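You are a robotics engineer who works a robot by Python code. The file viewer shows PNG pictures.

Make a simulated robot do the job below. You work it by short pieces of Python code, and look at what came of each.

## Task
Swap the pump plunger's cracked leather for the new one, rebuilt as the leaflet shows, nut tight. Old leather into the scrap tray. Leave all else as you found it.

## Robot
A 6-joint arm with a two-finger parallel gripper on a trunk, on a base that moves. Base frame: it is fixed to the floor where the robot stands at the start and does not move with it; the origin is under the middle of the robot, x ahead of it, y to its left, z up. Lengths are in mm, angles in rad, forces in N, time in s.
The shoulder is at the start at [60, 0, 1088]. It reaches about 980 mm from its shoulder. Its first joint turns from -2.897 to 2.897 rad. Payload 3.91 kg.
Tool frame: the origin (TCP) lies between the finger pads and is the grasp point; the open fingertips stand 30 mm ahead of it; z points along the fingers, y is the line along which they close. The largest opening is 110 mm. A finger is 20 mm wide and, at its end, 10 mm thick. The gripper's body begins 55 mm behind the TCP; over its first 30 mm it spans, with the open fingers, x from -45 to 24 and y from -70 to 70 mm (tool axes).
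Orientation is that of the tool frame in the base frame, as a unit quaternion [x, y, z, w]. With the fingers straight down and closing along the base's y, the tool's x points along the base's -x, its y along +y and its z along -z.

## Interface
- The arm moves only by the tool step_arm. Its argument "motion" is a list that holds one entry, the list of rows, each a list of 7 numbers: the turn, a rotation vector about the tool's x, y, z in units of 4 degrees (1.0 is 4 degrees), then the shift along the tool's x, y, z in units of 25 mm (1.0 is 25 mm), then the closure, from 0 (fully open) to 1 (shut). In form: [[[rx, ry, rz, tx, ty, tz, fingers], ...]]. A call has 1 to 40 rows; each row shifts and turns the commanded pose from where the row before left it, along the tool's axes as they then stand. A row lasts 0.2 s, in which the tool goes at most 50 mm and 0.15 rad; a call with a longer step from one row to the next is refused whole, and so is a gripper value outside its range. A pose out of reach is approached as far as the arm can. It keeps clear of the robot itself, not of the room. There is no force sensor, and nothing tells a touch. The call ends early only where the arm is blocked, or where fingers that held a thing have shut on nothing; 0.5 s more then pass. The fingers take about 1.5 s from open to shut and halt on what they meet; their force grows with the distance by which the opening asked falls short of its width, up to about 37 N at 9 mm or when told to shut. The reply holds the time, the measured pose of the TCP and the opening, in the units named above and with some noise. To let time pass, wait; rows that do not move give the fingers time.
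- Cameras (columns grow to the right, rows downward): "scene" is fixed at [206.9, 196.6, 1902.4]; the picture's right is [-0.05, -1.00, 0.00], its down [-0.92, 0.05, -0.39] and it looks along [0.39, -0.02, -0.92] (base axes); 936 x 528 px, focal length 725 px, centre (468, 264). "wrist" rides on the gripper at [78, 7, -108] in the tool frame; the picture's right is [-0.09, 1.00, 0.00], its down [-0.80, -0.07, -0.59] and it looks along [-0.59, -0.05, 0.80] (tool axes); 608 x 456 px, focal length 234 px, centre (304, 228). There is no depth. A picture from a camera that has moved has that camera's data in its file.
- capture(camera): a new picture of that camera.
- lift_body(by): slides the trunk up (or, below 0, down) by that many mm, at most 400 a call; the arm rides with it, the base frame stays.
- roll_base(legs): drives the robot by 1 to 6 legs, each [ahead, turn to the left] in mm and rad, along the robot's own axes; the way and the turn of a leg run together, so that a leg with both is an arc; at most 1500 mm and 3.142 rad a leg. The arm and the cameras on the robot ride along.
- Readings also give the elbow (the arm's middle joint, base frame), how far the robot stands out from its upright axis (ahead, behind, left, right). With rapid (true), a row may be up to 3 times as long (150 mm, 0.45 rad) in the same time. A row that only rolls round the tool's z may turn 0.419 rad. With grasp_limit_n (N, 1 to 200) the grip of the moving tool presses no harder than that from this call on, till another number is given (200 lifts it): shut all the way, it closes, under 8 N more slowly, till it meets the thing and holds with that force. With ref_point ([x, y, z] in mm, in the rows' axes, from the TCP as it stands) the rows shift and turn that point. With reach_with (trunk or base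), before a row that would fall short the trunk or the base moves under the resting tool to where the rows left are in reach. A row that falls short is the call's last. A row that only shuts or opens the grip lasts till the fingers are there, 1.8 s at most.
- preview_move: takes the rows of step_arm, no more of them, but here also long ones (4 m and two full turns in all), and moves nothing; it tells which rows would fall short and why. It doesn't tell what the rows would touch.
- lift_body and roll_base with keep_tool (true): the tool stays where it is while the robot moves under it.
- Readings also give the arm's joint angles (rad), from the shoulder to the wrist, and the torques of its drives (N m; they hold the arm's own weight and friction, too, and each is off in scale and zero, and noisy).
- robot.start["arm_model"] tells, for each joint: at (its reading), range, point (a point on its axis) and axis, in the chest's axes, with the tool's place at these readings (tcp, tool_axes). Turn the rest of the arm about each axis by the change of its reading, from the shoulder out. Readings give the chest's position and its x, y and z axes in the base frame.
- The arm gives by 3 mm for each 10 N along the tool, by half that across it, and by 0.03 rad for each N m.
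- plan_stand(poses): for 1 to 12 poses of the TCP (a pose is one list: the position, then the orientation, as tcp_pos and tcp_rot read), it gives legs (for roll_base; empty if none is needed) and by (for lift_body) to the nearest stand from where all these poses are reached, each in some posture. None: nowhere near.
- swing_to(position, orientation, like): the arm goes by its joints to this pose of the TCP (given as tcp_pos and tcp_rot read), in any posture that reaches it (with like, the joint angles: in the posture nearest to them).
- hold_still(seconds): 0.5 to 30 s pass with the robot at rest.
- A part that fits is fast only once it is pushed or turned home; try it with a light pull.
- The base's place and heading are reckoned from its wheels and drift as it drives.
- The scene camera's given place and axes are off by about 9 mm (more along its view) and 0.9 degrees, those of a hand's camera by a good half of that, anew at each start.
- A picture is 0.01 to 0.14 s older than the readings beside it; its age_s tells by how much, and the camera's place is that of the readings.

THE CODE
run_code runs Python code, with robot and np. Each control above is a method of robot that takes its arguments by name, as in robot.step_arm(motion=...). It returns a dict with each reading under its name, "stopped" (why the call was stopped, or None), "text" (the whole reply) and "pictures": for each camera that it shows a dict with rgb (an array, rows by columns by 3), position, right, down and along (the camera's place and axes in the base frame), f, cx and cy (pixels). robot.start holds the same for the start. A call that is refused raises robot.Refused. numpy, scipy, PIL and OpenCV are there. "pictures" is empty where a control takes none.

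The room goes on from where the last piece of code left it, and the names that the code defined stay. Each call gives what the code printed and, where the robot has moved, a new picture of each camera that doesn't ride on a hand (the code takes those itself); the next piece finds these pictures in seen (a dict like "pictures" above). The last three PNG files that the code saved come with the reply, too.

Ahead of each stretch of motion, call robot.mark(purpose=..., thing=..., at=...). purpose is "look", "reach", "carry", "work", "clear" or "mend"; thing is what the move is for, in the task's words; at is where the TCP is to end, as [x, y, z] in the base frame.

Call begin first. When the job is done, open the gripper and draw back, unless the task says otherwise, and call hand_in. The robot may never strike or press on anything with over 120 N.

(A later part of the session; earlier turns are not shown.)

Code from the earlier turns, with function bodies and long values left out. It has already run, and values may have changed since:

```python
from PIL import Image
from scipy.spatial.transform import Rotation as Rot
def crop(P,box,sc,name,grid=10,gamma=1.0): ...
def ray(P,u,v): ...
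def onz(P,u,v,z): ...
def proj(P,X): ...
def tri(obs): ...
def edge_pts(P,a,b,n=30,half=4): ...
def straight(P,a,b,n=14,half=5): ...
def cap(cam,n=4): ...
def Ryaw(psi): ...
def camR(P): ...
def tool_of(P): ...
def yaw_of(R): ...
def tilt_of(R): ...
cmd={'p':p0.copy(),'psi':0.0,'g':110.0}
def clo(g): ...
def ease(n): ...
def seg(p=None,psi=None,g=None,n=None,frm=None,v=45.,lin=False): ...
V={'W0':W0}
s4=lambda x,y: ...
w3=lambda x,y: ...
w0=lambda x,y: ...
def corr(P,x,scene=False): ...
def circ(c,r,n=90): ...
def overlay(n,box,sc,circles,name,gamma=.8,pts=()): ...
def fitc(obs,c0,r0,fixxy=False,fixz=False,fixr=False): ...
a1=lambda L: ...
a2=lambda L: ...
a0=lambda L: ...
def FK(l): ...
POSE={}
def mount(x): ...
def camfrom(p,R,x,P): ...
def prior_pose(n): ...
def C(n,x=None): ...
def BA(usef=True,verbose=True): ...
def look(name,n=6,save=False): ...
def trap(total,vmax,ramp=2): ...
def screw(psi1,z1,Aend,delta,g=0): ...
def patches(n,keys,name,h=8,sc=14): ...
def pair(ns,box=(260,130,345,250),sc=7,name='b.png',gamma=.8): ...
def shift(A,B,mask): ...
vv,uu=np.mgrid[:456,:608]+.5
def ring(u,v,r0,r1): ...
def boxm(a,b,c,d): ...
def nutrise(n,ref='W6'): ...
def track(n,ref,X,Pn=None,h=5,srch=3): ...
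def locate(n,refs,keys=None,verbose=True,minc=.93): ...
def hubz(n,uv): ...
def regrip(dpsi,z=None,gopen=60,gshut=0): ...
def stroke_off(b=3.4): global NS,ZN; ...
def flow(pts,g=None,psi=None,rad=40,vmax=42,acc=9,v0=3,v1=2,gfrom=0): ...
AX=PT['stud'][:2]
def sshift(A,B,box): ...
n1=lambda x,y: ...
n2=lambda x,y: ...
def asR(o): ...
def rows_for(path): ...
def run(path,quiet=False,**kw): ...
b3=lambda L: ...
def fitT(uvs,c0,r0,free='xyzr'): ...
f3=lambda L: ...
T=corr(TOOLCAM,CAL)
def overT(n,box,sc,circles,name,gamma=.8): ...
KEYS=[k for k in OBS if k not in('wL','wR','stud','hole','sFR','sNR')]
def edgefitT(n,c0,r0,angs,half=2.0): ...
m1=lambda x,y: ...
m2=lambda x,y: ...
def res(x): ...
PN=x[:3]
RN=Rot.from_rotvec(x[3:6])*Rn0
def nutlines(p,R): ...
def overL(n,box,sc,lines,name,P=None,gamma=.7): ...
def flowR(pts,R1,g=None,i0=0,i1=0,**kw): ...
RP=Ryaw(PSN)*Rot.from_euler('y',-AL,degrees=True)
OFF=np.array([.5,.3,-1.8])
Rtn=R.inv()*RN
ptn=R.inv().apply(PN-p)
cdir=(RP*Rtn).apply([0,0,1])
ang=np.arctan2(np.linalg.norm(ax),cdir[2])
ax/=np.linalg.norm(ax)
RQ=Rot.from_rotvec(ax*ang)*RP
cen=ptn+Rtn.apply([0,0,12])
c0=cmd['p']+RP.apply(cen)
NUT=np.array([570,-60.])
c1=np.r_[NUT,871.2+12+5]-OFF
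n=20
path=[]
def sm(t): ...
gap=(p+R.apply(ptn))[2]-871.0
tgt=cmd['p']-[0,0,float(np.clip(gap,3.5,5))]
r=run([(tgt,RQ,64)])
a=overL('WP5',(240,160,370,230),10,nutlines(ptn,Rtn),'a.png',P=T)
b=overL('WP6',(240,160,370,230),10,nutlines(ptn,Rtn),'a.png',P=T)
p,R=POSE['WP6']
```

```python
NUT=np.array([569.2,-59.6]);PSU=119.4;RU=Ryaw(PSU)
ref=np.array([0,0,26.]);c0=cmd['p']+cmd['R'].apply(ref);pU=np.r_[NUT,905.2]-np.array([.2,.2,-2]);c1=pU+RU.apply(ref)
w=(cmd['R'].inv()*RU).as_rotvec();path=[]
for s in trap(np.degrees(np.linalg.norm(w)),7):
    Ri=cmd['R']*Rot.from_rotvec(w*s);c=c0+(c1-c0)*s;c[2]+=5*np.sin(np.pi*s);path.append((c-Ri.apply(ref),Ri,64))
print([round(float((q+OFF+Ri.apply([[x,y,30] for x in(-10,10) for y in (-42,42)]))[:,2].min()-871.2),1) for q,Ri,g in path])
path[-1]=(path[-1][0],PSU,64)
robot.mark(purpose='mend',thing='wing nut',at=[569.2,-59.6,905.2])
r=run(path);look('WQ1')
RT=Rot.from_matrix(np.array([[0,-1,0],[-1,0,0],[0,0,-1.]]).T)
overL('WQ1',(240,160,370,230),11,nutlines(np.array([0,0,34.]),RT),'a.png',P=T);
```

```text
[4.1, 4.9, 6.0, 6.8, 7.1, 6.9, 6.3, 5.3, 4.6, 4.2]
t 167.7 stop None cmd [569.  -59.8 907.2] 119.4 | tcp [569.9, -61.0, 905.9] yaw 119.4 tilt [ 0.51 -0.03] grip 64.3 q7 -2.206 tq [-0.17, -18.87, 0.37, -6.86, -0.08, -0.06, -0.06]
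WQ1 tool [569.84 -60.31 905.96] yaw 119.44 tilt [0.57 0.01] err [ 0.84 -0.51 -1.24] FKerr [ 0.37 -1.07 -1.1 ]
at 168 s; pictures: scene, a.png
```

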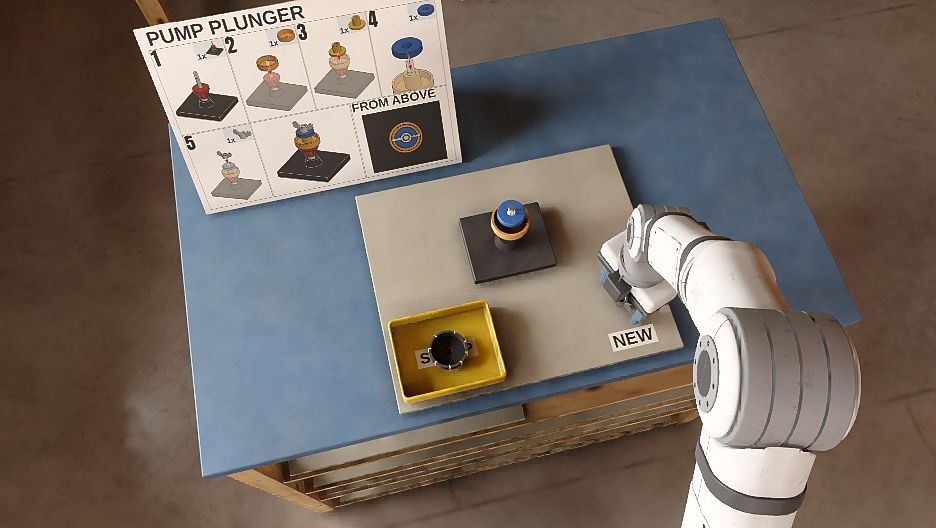

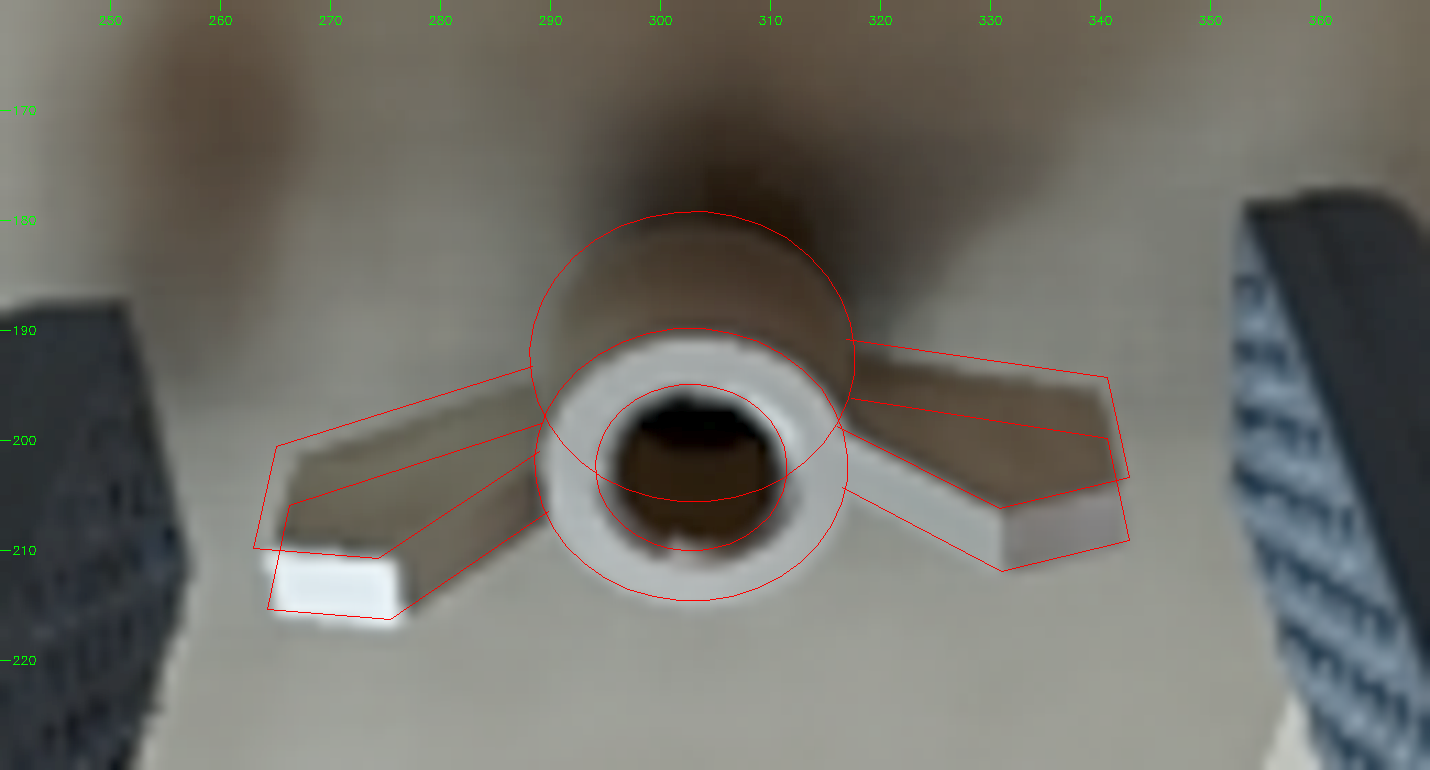

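```python
q=cmd['p']+RU.apply([-.9,.2,0.5])
r=run([(q,PSU,64),(q,PSU,0)],grasp_limit_n=25);look('WQ2')
assert 45<r['grip_width']<50
AXC=AX+[-.9,0]
robot.mark(purpose='carry',thing='wing nut',at=[671.5,104.8,1027])
path=flowR([[q[0],q[1],1072],[*AXC,1066],[*AXC,1039]],Ryaw(175),i0=3,i1=3,rad=[(110,100),(60,18)],acc=5,vmax=32,v0=2,v1=1)
path[-1]=(path[-1][0],175.,0)
r=run(path);look('WQ3');locate('WQ3',['W6','W1','W3'],keys=KEYS)
a=overL('WQ2',(250,120,355,230),8,nutlines(np.array([0,0,34.5]),RT),'a.png',P=T);b=crop(V['WQ3'],(250,120,355,230),8,'a.png',gamma=.7);Image.fromarray(np.hstack([a,b])).save('a.png')
crop(V['WQ3'],(255,165,350,225),18,'b.png',gamma=.7);
```

```text
t 169.1 stop None cmd [568.4 -59.1 906.7] 119.4 | tcp [568.2, -60.3, 904.7] yaw 119.5 tilt [-0.04  0.16] grip 46.8 q7 -2.204 tq [-0.66, -18.25, 0.35, -7.42, -0.21, 0.04, -0.06]
WQ2 tool [567.96 -59.17 904.42] yaw 119.53 tilt [-0.02  0.17] err [-0.42 -0.06 -2.28] FKerr [ 0.04 -0.96 -1.64]
rows 18 max turn 6.177777777777777
t 173.0 stop None cmd [ 670.6  104.8 1039. ] 175.0 | tcp [671.9, 103.2, 1036.9] yaw 175.1 tilt [-0.01 -0.23] grip 46.8 q7 -2.885 tq [0.05, -21.54, 0.38, -9.83, -0.01, -0.04, -0.1]
WQ3 tool [ 671.16  104.2  1036.83] yaw 175.04 tilt [-0.03 -0.14] err [ 0.6  -0.6  -2.17] FKerr [ 0.56 -1.08 -2.21]
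WQ3 pose [ 671.63  104.27 1037.15] yaw 175.08 tilt [-0.07 -0.2 ] -cmd [ 1.07 -0.53 -1.85] -FK [0.51 0.55 0.36] n 9 rms 0.12 stud in tool [-0.18 -0.65 39.82]
at 173 s; pictures: scene, a.png, b.png
```

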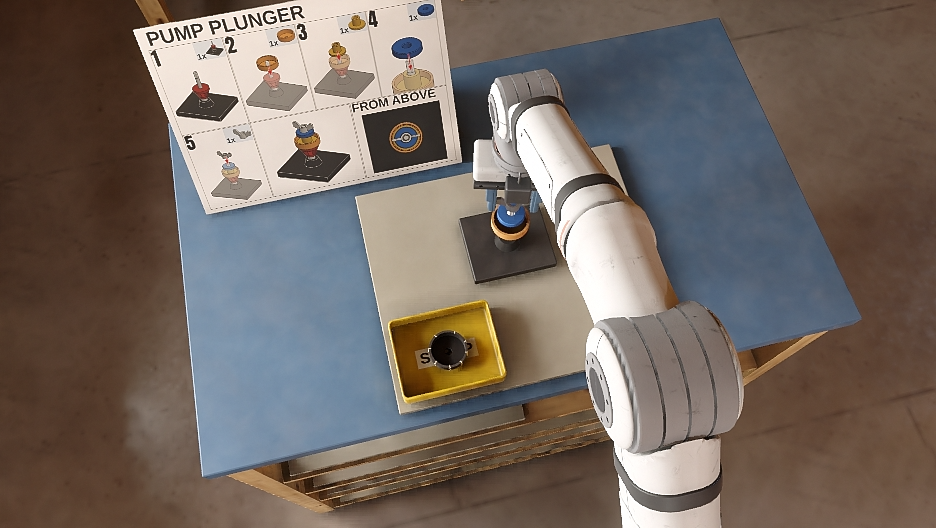

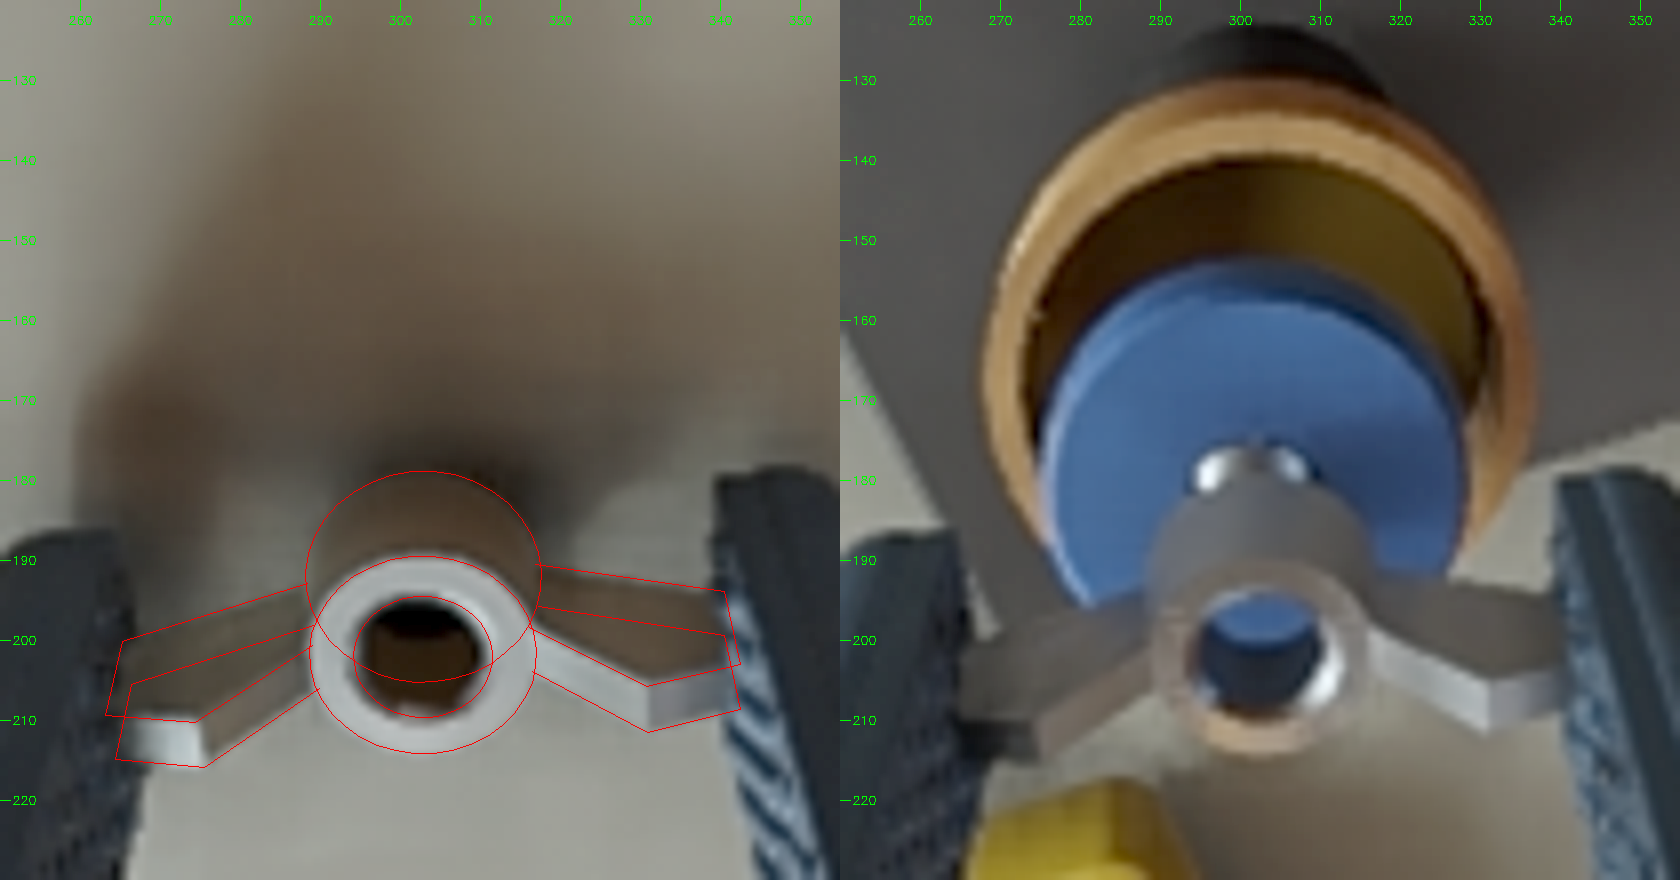

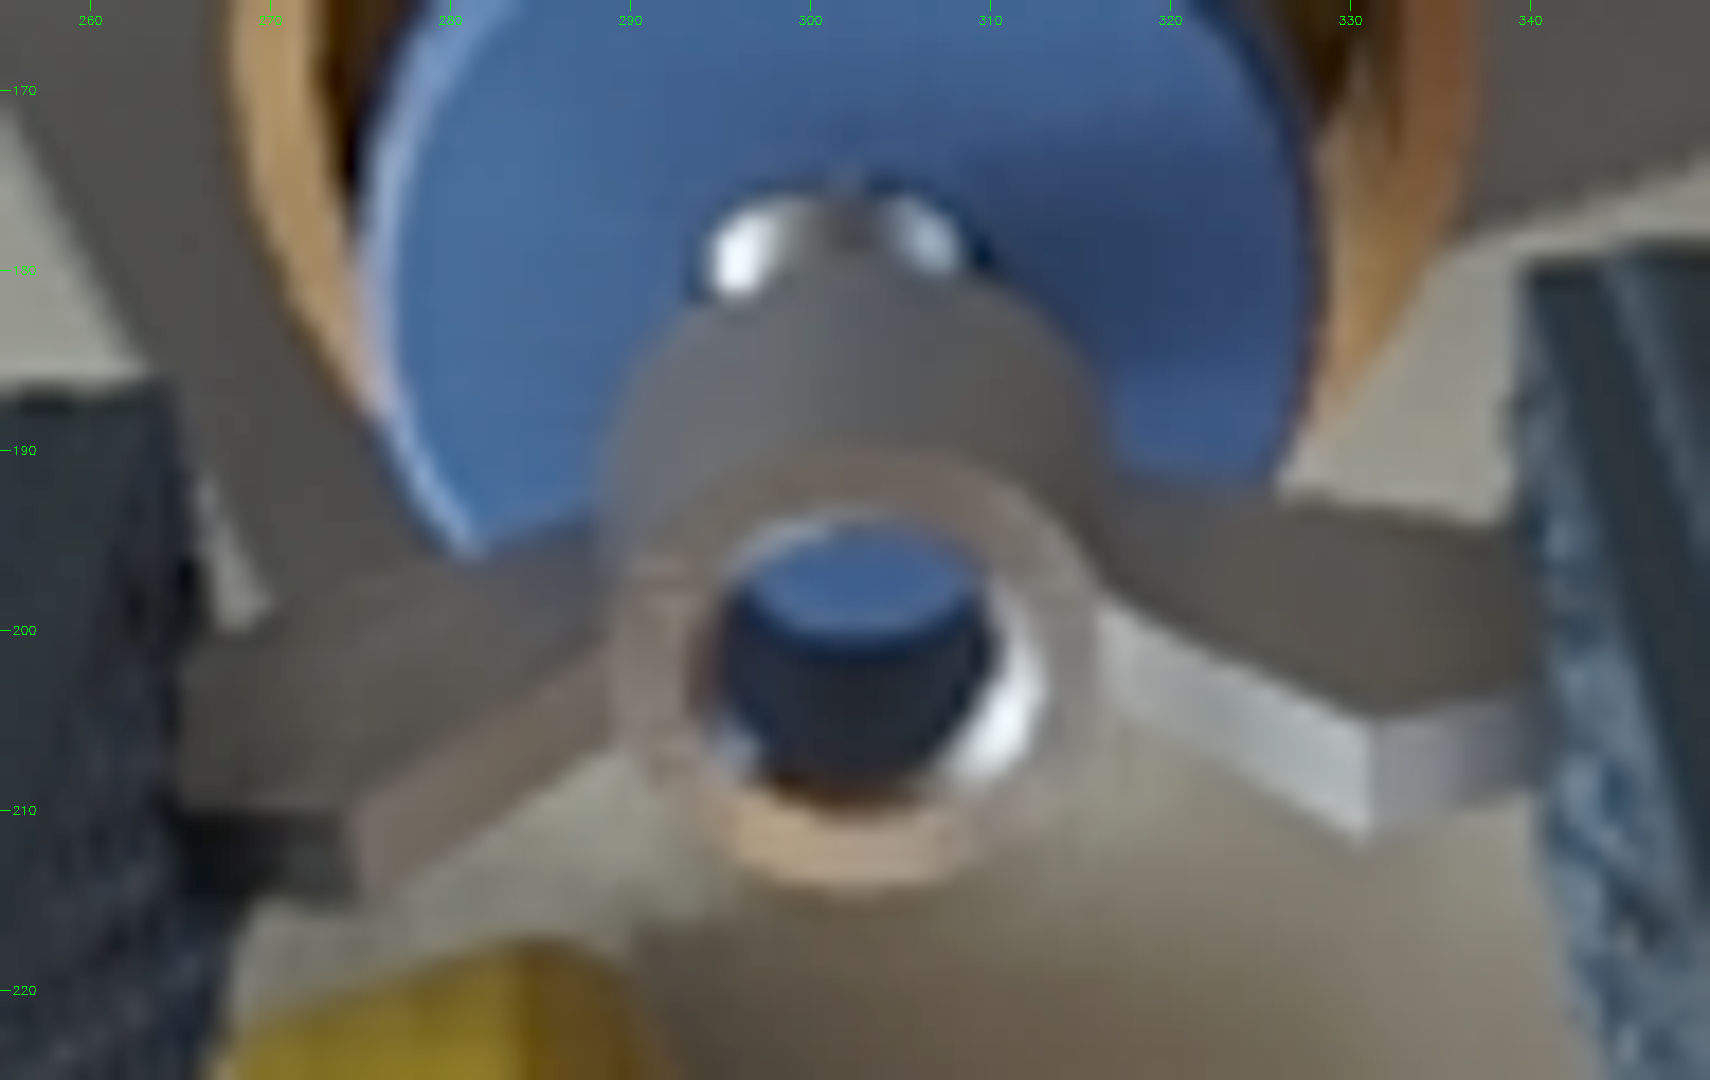

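```python
AXC=AXC+[-.1,.3]
r=run([([*AXC,z],175.,0) for z in (1038.2,1036.8,1035.2,1033.6,1032.2,1031.3)]);look('WQ4');locate('WQ4',['W6','W1','W3'],keys=KEYS);ns=['WQ4']
if r['joint torques'][1]<-19:
    r=run([([*AXC,z],175.,0) for z in (1030.4,1029,1027.6,1026.4,1025.6)]);look('WQ5');locate('WQ5',['W6','W1','W3'],keys=KEYS);ns+=['WQ5']
for n in ns:
    s=shift(V['WQ3'],V[n],ring(302.4,202.2,10,15)&(vv>200));print(n,s,hubz(n,np.array([302.4,202.3])+s))
pair(ns,box=(250,120,355,230),sc=8)
```

```text
t 174.6 stop None cmd [ 670.5  105.1 1031.3] 175.0 | tcp [669.8, 103.1, 1028.5] yaw 175.1 tilt [-0.01 -0.23] grip 46.8 q7 -2.885 tq [-0.05, -21.12, 0.41, -10.05, -0.09, 0.16, -0.07]
WQ4 tool [ 669.9   103.94 1028.51] yaw 175.06 tilt [ 0.02 -0.13] err [-0.56 -1.15 -2.79] FKerr [-0.4  -0.95 -3.14]
WQ4 pose [ 670.96  104.52 1029.54] yaw 175.06 tilt [-0.02 -0.2 ] -cmd [ 0.5  -0.57 -1.76] -FK [0.9  0.37 1.38] n 9 rms 0.15 stud in tool [ 0.47 -0.43 32.21]
t 175.8 stop None cmd [ 670.5  105.1 1025.6] 175.0 | tcp [671.5, 104.2, 1026.2] yaw 175.1 tilt [ 0.1  -0.23] grip 46.8 q7 -2.883 tq [-0.57, -17.84, 0.23, -6.9, 0.11, 0.69, -0.08]
WQ5 tool [ 670.94  105.19 1026.38] yaw 175.06 tilt [ 0.1  -0.16] err [0.48 0.1  0.78] FKerr [ 0.71 -0.72  0.77]
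WQ5 pose [ 671.33  105.01 1026.58] yaw 175.07 tilt [ 0.08 -0.22] -cmd [ 0.88 -0.08  0.98] -FK [0.17 0.64 0.21] n 9 rms 0.15 stud in tool [ 0.09  0.09 29.25]
WQ4 [-0.35  0.46] [ 671.47  104.84 1009.44]
WQ5 [-0.1   0.04] [ 671.54  105.22 1005.43]
at 176 s; pictures: scene, b.png
```

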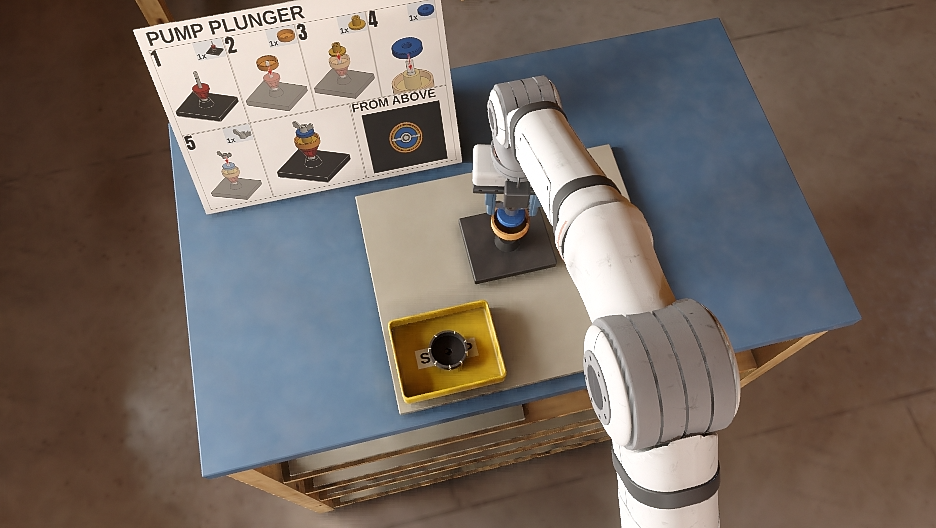

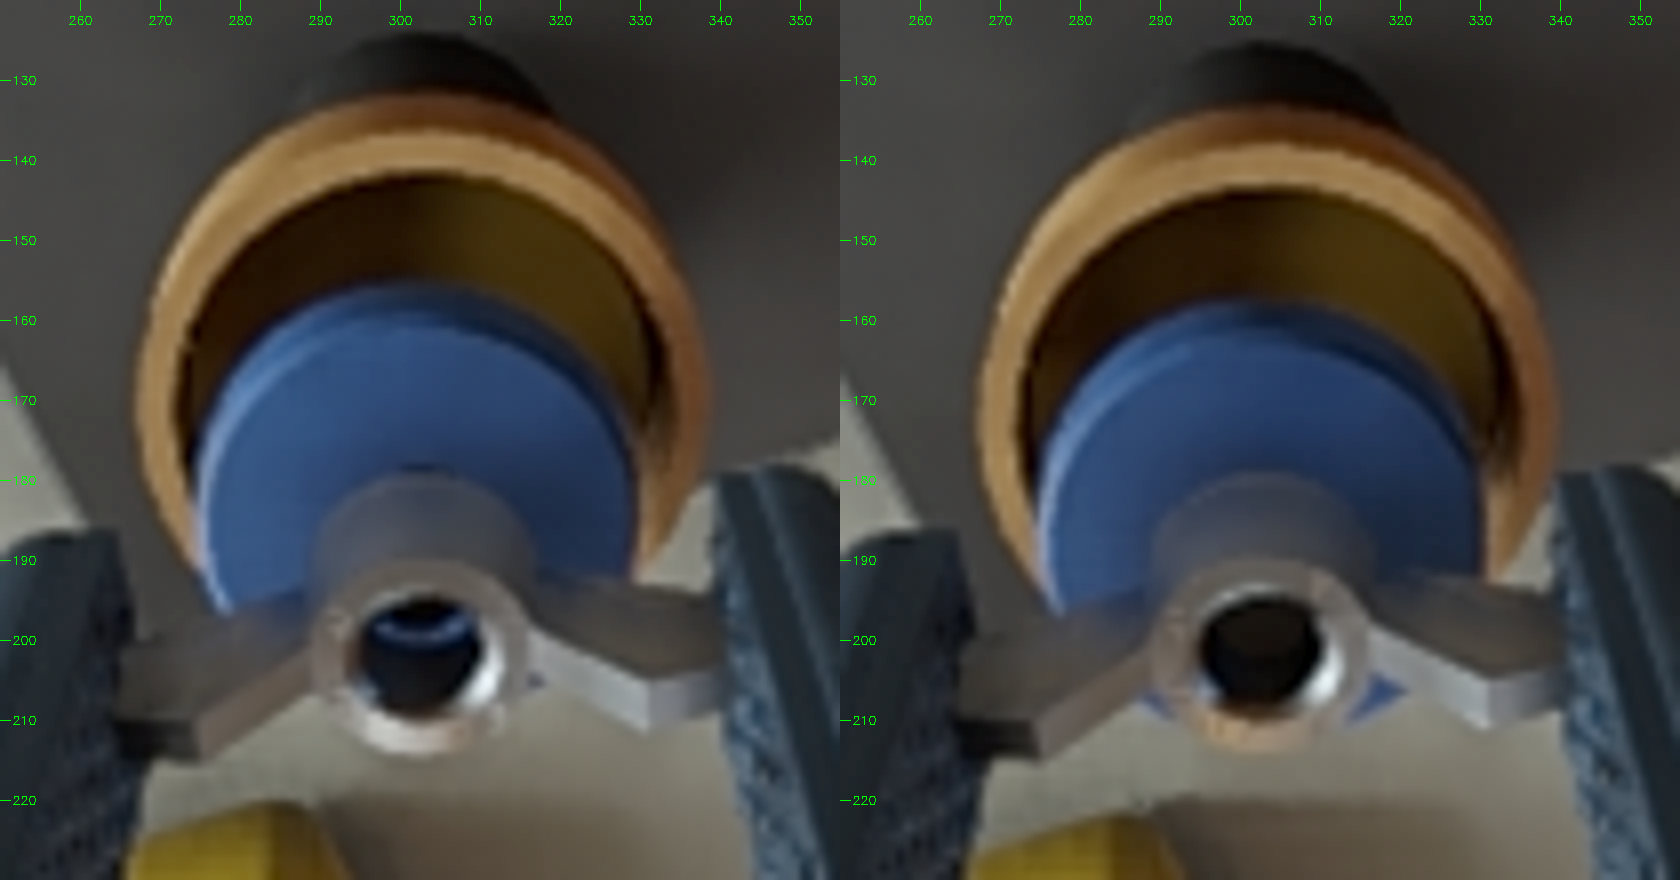

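```python
def turn(psi1,z1,rate=14,g=0):
    d=psi1-cmd['psi'];n=int(np.ceil((abs(d)-24)/rate));st=[4,8]+[(abs(d)-24)/n]*n+[8,4];z0=cmd['p'][2]
    fs=[.25,.5]+[.5]*n+[.75,1]
    return [(np.r_[AXC,z0+f*(z1-z0)],cmd['psi']+np.sign(d)*s,g) for s,f in zip(np.cumsum(st),fs)]
AXC=AXC+[.2,-.05]
robot.mark(purpose='work',thing='wing nut',at=[671.5,104.8,1025])
r=run(turn(-157,1024.3,rate=11));look('WT1');locate('WT1',['W6','W1','W3','W2'],keys=KEYS)
def hubm(n):
    s=shift(V['WQ5'],V[n],ring(302.4,202.2,4,15)&(vv>200));print(n,s,hubz(n,np.array([302.3,202.3])+s))
hubm('WT1');pair(['WQ5','WT1'],box=(250,120,355,230),sc=8)
```

```text
t 182.6 stop None cmd [ 670.7  105.  1024.3] -157.0 | tcp [669.9, 103.8, 1024.5] yaw -156.7 tilt [-0.11 -0.02] grip 46.8 q7 2.904 tq [0.07, -20.17, 0.23, -8.51, 0.08, -0.09, -0.04]
WT1 tool [ 669.69  104.54 1024.6 ] yaw -156.67 tilt [-0.09 -0.02] err [-0.97 -0.51  0.3 ] FKerr [ 0.72 -0.71  0.58]
WT1 pose [ 671.58  104.33 1024.95] yaw -156.53 tilt [-0.03 -0.02] -cmd [ 0.93 -0.71  0.65] -FK [ 0.21 -0.01  0.07] n 3 rms 0.15 stud in tool [ 0.09 -0.48 27.62]
WT1 [-0.39  0.63] [ 671.43  104.87 1004.39]
at 183 s; pictures: scene, b.png
```

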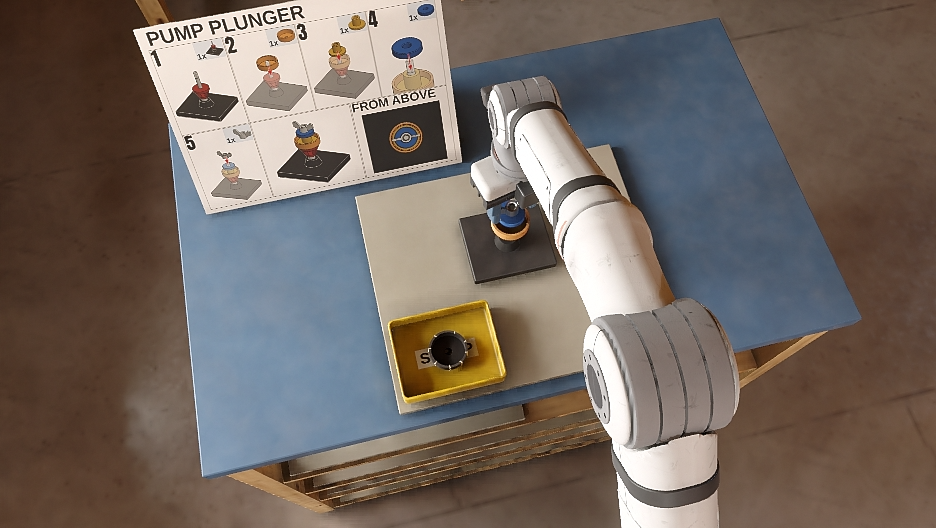

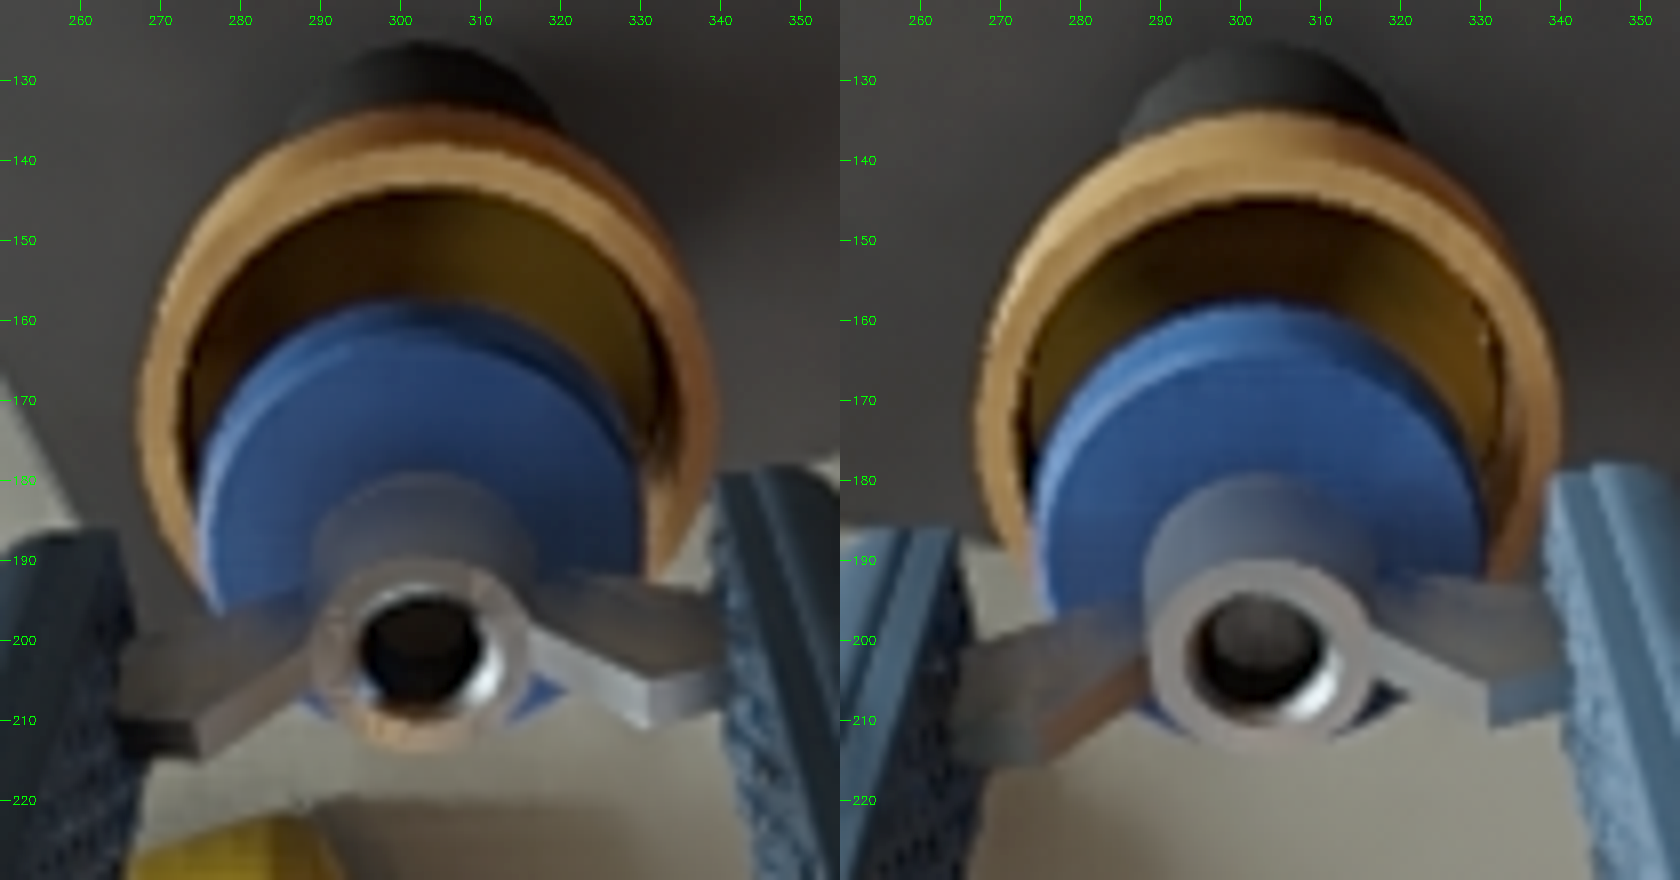

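```python
NT=1
def regrip2(dpsi=180,gopen=60):
    q=cmd['p'].copy();psi=cmd['psi'];path=[(q,psi,gopen)];q=np.r_[AXC,q[2]]
    n=int(np.ceil((abs(dpsi)-48)/23.5));st=[8,16]+[(abs(dpsi)-48)/n]*n+[16,8]
    for s in np.cumsum(st): path.append((q,psi+np.sign(dpsi)*s,gopen))
    return path+[(q,psi+dpsi,0)]
def stroke_on():
    global NT
    robot.mark(purpose='work',thing='wing nut',at=[671.5,104.8,round(float(cmd['p'][2])-2,1)])
    r=run(regrip2());assert 45<r['grip_width']<49
    r=run(turn(-157,cmd['p'][2]-.65));NT+=1;n='WT%d'%NT;look(n);locate(n,['W6','W1','W3','W2'],keys=KEYS,minc=.9)
    s=shift(V['WT1'],V[n],ring(302,202.8,10,15.5));print('hub',s,hubz(n,np.array([302,202.8])+s),'washer',shift(V['WT1'],V[n],boxm(285,152,320,170)));return r
AXC=AXC+[-.1,.1]
stroke_on();stroke_on();pair(['WT1','WT2','WT3'],box=(260,130,345,230))
```

```text
t 186.6 stop None cmd [ 670.6  105.1 1024.3] 23.0 | tcp [671.0, 104.6, 1022.2] yaw 23.0 tilt [ 0.25 -0.07] grip 46.8 q7 -0.232 tq [-0.13, -20.58, 0.38, -10.19, 0.08, 0.05, -0.11]
t 190.2 stop None cmd [ 670.6  105.1 1023.6] -157.0 | tcp [673.3, 105.1, 1021.7] yaw -157.2 tilt [0.22 0.05] grip 46.8 q7 2.913 tq [-0.63, -21.87, 0.3, -7.59, 0.28, 1.33, -0.08]
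WT2 tool [ 672.53  105.42 1021.18] yaw -157.17 tilt [0.16 0.04] err [ 1.97  0.28 -2.47] FKerr [ 2.32 -0.09 -2.91]
WT2 pose [ 672.99  105.03 1022.07] yaw -157.03 tilt [0.21 0.02] -cmd [ 2.43 -0.12 -1.58] -FK [ 0.11 -0.03  1.33] n 3 rms 0.17 stud in tool [-1.59 -0.41 24.74]
hub [0.38 4.22] [ 671.46  104.8  1003.76] washer [0.05 4.31]
t 194.2 stop None cmd [ 670.6  105.1 1023.6] 23.0 | tcp [671.3, 104.5, 1021.7] yaw 23.0 tilt [-0.09 -0.14] grip 46.8 q7 -0.23 tq [-1.91, -20.82, 0.28, -9.14, 0.81, 0.55, -0.12]
t 197.8 stop None cmd [ 670.6  105.1 1023. ] -157.0 | tcp [673.2, 105.1, 1020.0] yaw -157.0 tilt [0.31 0.18] grip 46.8 q7 2.909 tq [-0.97, -20.26, 0.37, -7.44, 0.3, 1.5, -0.04]
WT3 tool [ 671.95  105.57 1020.62] yaw -157.03 tilt [0.3  0.19] err [ 1.39  0.42 -2.38] FKerr [ 2.15  0.18 -2.85]
WT3 pose [ 673.19  105.09 1021.69] yaw -156.82 tilt [0.37 0.17] -cmd [ 2.63 -0.05 -1.31] -FK [ 0.48 -0.23  1.54] n 3 rms 0.17 stud in tool [-1.88 -0.4  24.35]
hub [0.41 3.86] [ 671.45  104.82 1002.48] washer [0.21 4.63]
at 198 s; pictures: scene, b.png
```

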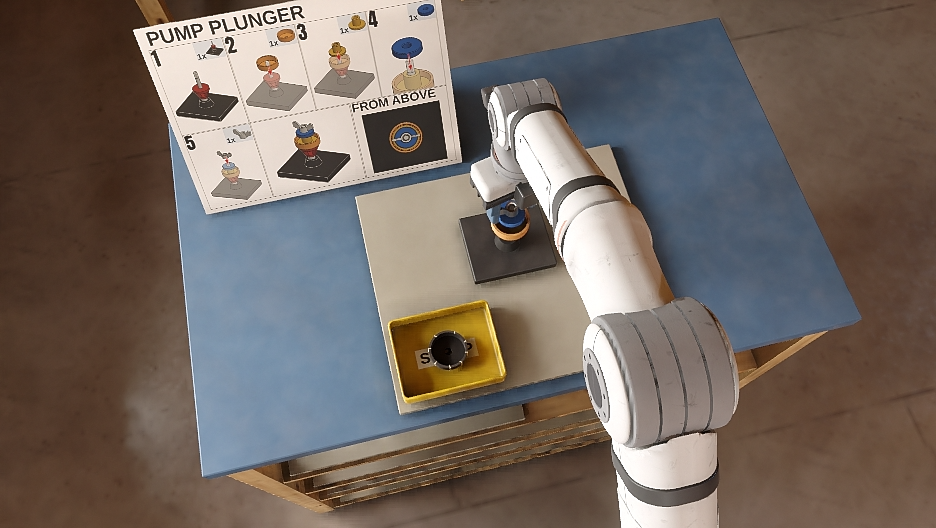

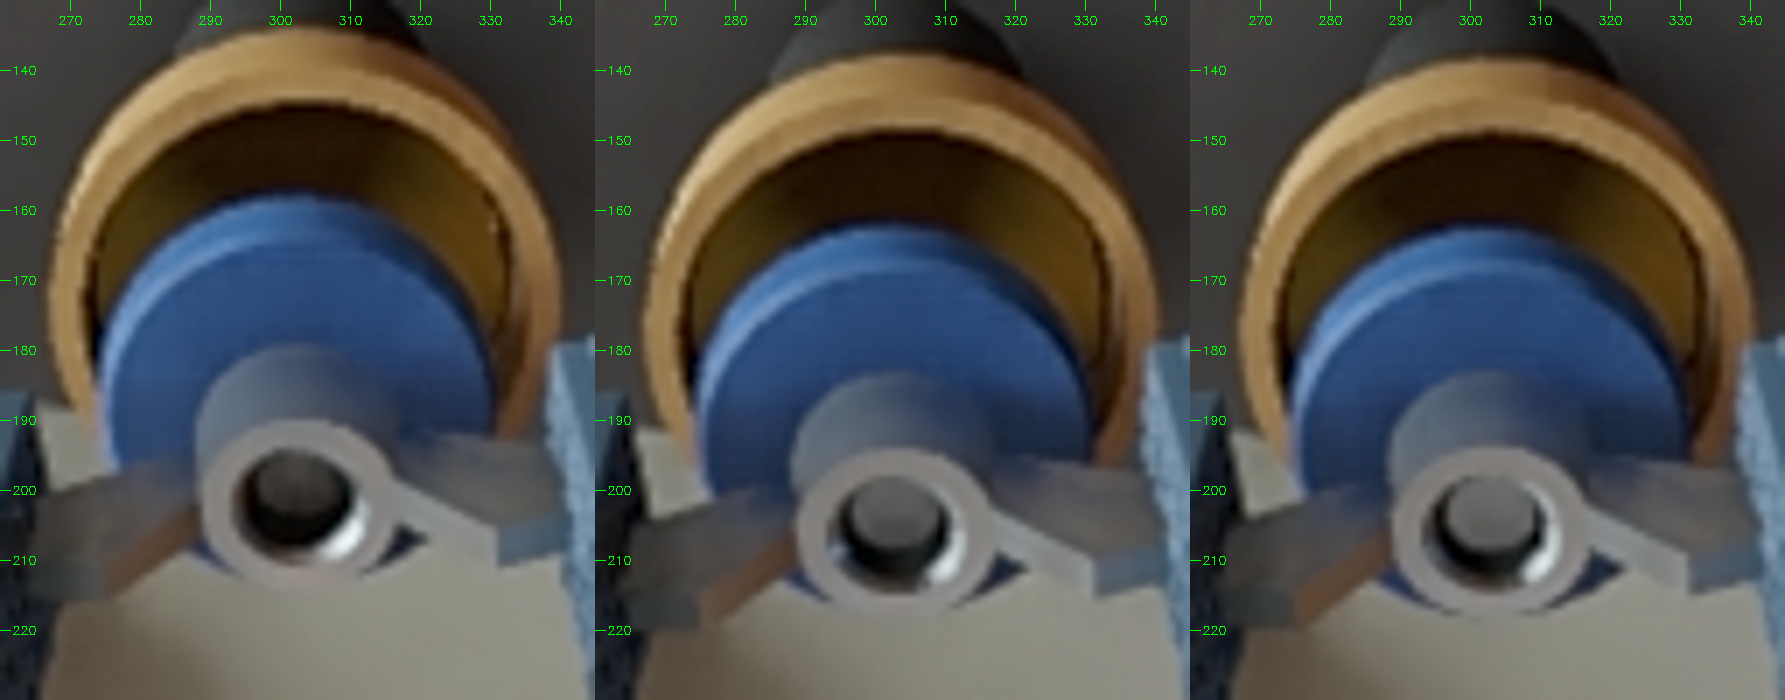

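```python
AXC=AXC+[1.0,.05]
stroke_on();stroke_on();pair(['W4','WT4','WT5'],box=(275,170,335,230),sc=10)
```

```text
t 201.6 stop None cmd [ 671.6  105.2 1023. ] 23.0 | tcp [672.0, 103.7, 1019.8] yaw 23.0 tilt [ 0.05 -0.22] grip 46.8 q7 -0.23 tq [0.05, -20.61, 0.35, -10.12, 0.0, 0.01, -0.12]
t 205.2 stop None cmd [ 671.6  105.2 1022.4] -157.0 | tcp [671.0, 104.2, 1020.3] yaw -157.4 tilt [0. 0.] grip 46.8 q7 2.913 tq [-0.22, -20.72, 0.38, -10.04, 0.02, 0.05, -0.05]
WT4 tool [ 670.96  104.47 1020.54] yaw -157.29 tilt [-0.04  0.04] err [-0.6  -0.73 -1.81] FKerr [ 0.74  0.12 -1.58]
WT4 pose [ 672.67  104.84 1020.82] yaw -157.05 tilt [0.02 0.08] -cmd [ 1.11 -0.36 -1.53] -FK [ 0.37 -0.47  0.04] n 3 rms 0.12 stud in tool [-1.16 -0.4  23.49]
hub [0.26 3.07] [ 671.45  104.83 1001.8 ] washer [0.07 4.06]
t 209.1 stop None cmd [ 671.6  105.2 1022.4] 23.0 | tcp [670.6, 104.1, 1020.5] yaw 23.2 tilt [-0.07 -0.25] grip 46.8 q7 -0.232 tq [-0.37, -21.14, 0.27, -9.6, -0.22, -0.05, -0.04]
t 212.8 stop None cmd [ 671.6  105.2 1021.7] -157.0 | tcp [670.5, 104.0, 1019.8] yaw -156.9 tilt [-0.02  0.11] grip 46.8 q7 2.908 tq [-0.2, -19.13, 0.26, -8.59, 0.06, 0.32, -0.04]
WT5 tool [ 670.54  104.53 1019.94] yaw -156.93 tilt [-0.09  0.09] err [-1.02 -0.66 -1.76] FKerr [ 0.1  -1.01 -2.35]
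WT5 pose [ 672.19  104.48 1020.33] yaw -156.83 tilt [-0.    0.09] -cmd [ 0.63 -0.71 -1.37] -FK [0.53 0.3  0.98] n 3 rms 0.16 stud in tool [-0.56 -0.54 23.  ]
hub [0.21 2.11] [ 671.49  104.67 1001.1 ] washer [-0.19  3.55]
at 213 s; pictures: scene, b.png
```

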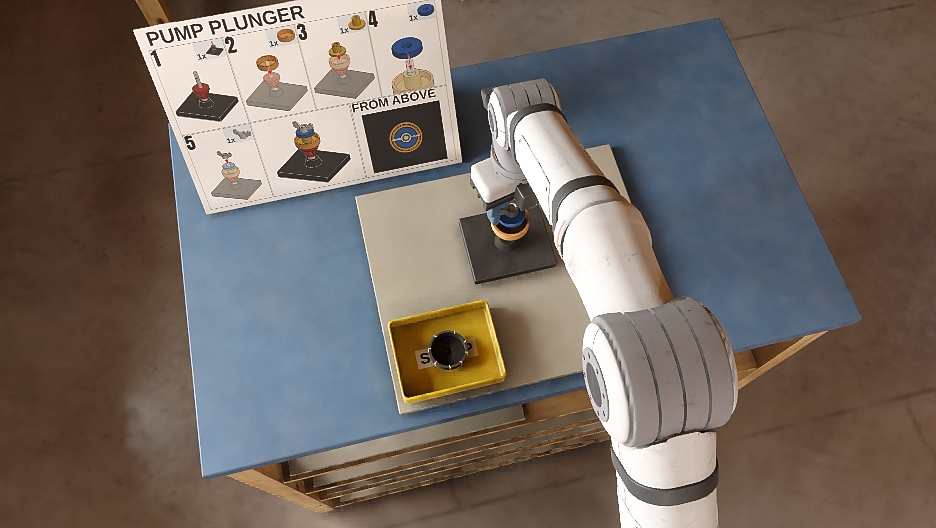

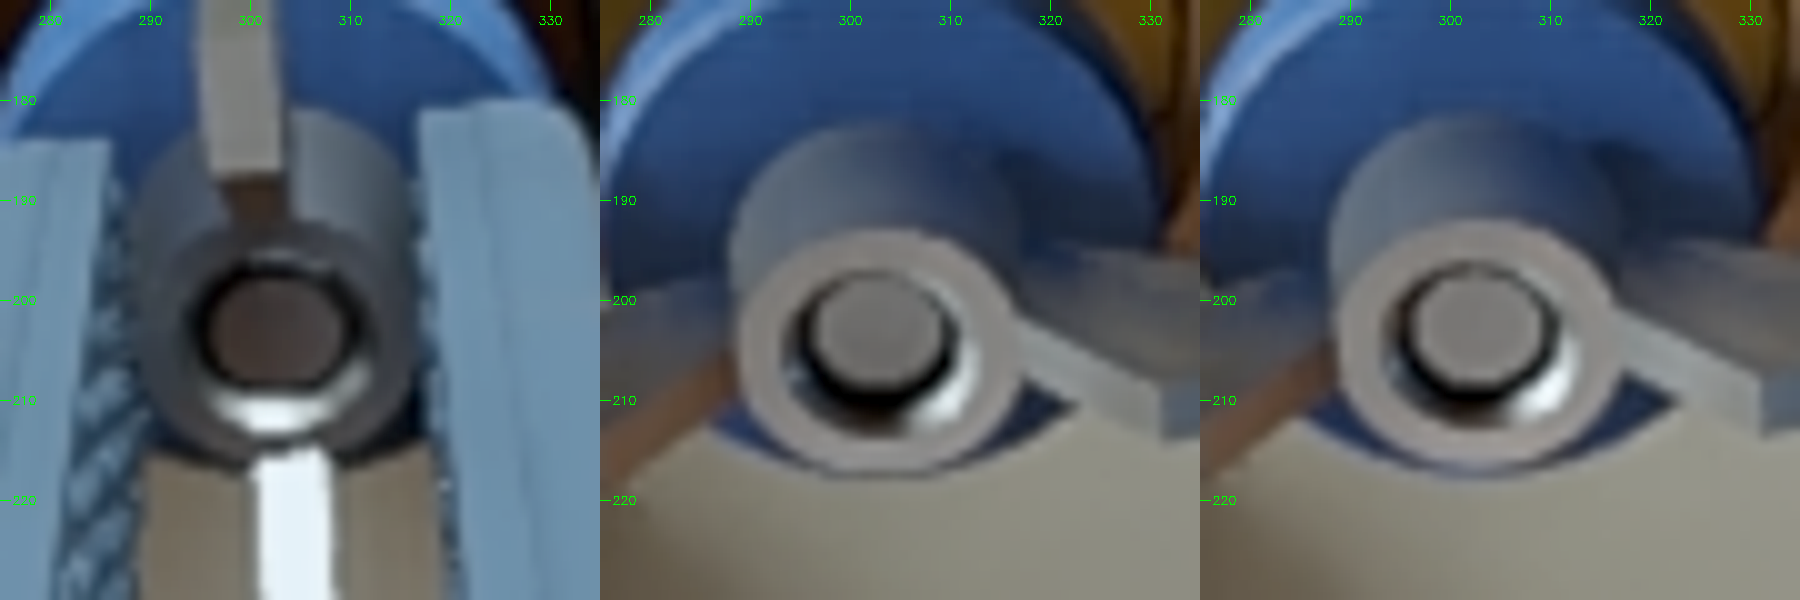

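```python
AXC=AXC+[.2,.2]
stroke_on();pair(['W3','WT5','WT6'],box=(282,183,322,223),sc=15,gamma=.7)
```

```text
t 216.8 stop None cmd [ 671.8  105.4 1021.7] 23.0 | tcp [671.5, 104.2, 1019.2] yaw 23.0 tilt [-0.11 -0.02] grip 47.1 q7 -0.23 tq [-2.21, -22.17, 0.35, -11.06, 0.55, -0.33, -0.09]
t 220.4 stop None cmd [ 671.8  105.4 1021. ] -157.0 | tcp [673.0, 104.1, 1017.3] yaw -156.9 tilt [0.11 0.02] grip 47.0 q7 2.906 tq [-0.42, -20.91, 0.31, -10.52, 0.02, -0.07, -0.04]
WT6 tool [ 671.11  104.94 1017.39] yaw -156.89 tilt [0.09 0.07] err [-0.65 -0.45 -3.66] FKerr [-0.03 -0.54 -2.65]
WT6 pose [ 672.01  104.51 1018.81] yaw -156.78 tilt [0.15 0.05] -cmd [ 0.25 -0.89 -2.24] -FK [ 0.28 -0.34  0.41] n 3 rms 0.15 stud in tool [-0.45 -0.48 21.48]
hub [0.13 2.33] [ 671.46  104.77 1000.05] washer [-0.09  4.26]
at 220 s; pictures: scene, b.png
```

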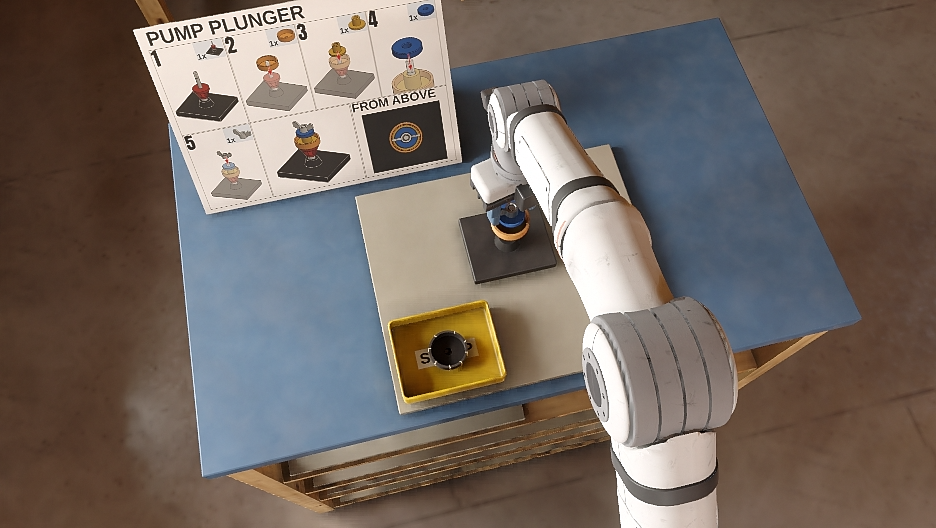

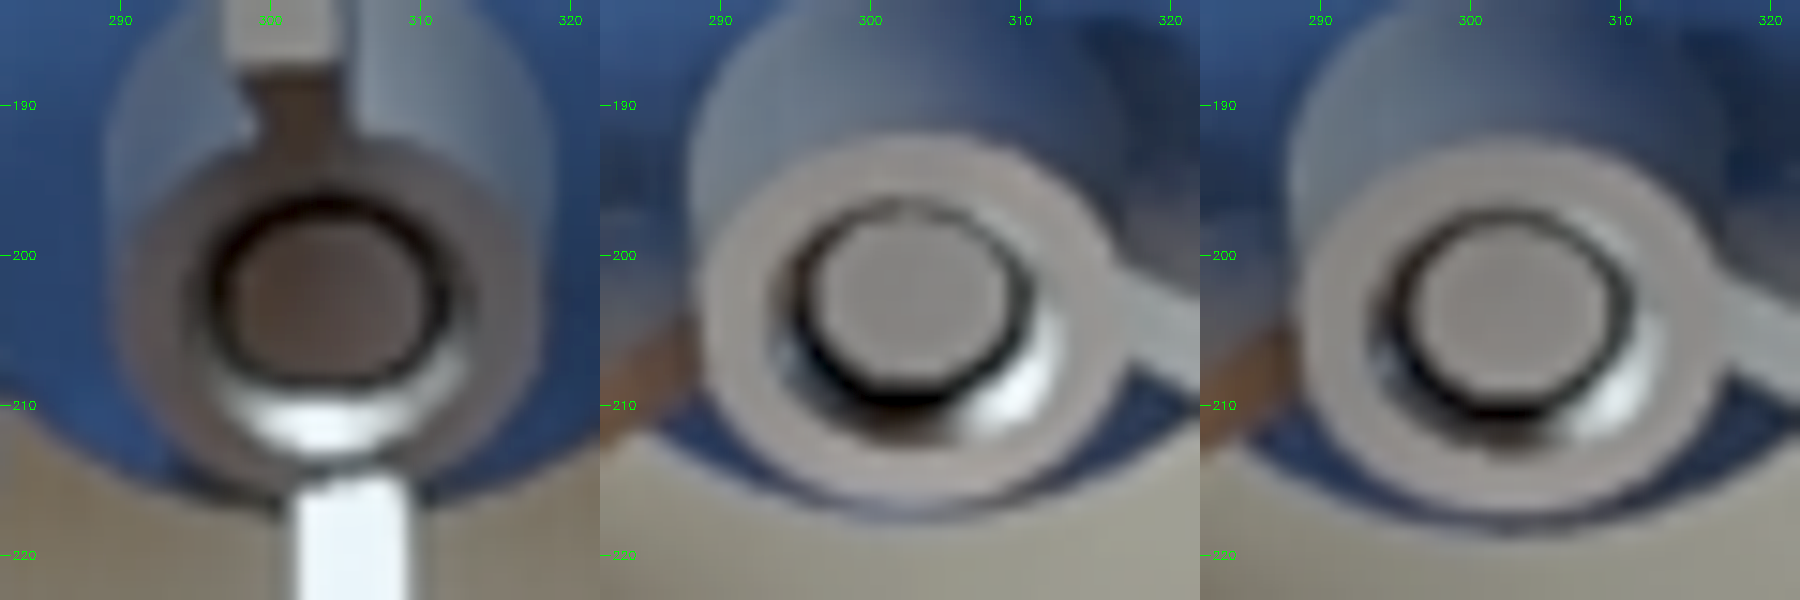

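```python
robot.mark(purpose='work',thing='wing nut',at=[671.5,104.8,1018.5])
r=run(regrip2(),grasp_limit_n=200);look('WV0')
def creep(step=20,lim=.12):
    while cmd['psi']>-156:
        d=min(step,cmd['psi']+157);p=cmd['p'];ps=cmd['psi']
        r=run([(p-[0,0,1.3*d/360*f],ps-d*f,0) for f in (.3,.7,1)])
        if abs(r['joint torques'][6]+.07)>lim or r['grip_width']<45: break
    return r
r=creep();look('WV1');pair(['WV0','WV1'],box=(250,130,355,235),sc=8)
```

```text
t 224.3 stop None cmd [ 671.8  105.4 1021. ] 23.0 | tcp [673.0, 104.1, 1017.5] yaw 23.1 tilt [0.31 0.18] grip 46.7 q7 -0.236 tq [-0.22, -21.08, 0.39, -9.79, 0.07, -0.21, -0.1]
WV0 tool [ 672.2   104.94 1018.49] yaw 23.10 tilt [0.29 0.13] err [ 0.44 -0.46 -2.56] FKerr [ 0.01 -0.47 -2.09]
t 225.3 stop None cmd [ 671.8  105.4 1021. ] 3.0 | tcp [673.0, 104.2, 1017.4] yaw 2.6 tilt [0.34 0.01] grip 46.7 q7 0.122 tq [-1.71, -21.1, 0.27, -10.7, 0.41, -0.24, -0.08]
t 226.2 stop None cmd [ 671.8  105.4 1020.9] -17.0 | tcp [673.0, 104.2, 1017.4] yaw -16.8 tilt [ 0.32 -0.16] grip 46.7 q7 0.468 tq [-1.62, -21.08, 0.34, -10.65, 0.42, -0.27, -0.06]
t 227.1 stop None cmd [ 671.8  105.4 1020.8] -37.0 | tcp [673.0, 104.3, 1017.3] yaw -36.8 tilt [ 0.18 -0.18] grip 46.7 q7 0.817 tq [-0.45, -20.75, 0.28, -10.16, -0.05, -0.06, -0.05]
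t 228.1 stop None cmd [ 671.8  105.4 1020.8] -57.0 | tcp [673.1, 104.2, 1017.2] yaw -57.1 tilt [ 0.05 -0.16] grip 46.7 q7 1.168 tq [0.13, -20.86, 0.42, -10.04, 0.07, -0.05, -0.09]
t 229.5 stop None cmd [ 671.8  105.4 1020.7] -77.0 | tcp [673.1, 104.3, 1017.1] yaw -77.1 tilt [0. 0.] grip 46.7 q7 1.515 tq [-0.2, -24.35, 0.15, -12.23, -0.14, -0.43, -0.12]
t 230.6 stop None cmd [ 671.8  105.4 1020.6] -97.0 | tcp [673.2, 104.3, 1017.0] yaw -97.1 tilt [ 0.08 -0.09] grip 46.7 q7 1.866 tq [-0.05, -24.24, 0.3, -12.96, -0.05, -0.55, -0.06]
t 231.5 stop None cmd [ 671.8  105.4 1020.5] -117.0 | tcp [673.2, 104.3, 1017.0] yaw -117.1 tilt [0. 0.] grip 46.7 q7 2.213 tq [-1.54, -24.47, 0.31, -13.25, 0.45, -0.65, -0.04]
t 232.4 stop None cmd [ 671.8  105.4 1020.5] -137.0 | tcp [673.2, 104.3, 1016.9] yaw -136.9 tilt [0. 0.] grip 46.7 q7 2.56 tq [-0.37, -23.14, 0.4, -11.67, 0.01, -0.54, -0.02]
t 233.3 stop None cmd [ 671.8  105.4 1020.4] -157.0 | tcp [673.3, 104.3, 1016.8] yaw -157.0 tilt [-0.11 -0.02] grip 46.7 q7 2.909 tq [-1.65, -22.84, 0.39, -12.26, 0.51, -0.58, -0.05]
WV1 tool [ 671.74  104.59 1017.56] yaw -157.02 tilt [-0.1 -0. ] err [-0.02 -0.81 -2.84] FKerr [ 0.1  -0.72 -2.89]
at 233 s; pictures: scene, b.png
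```

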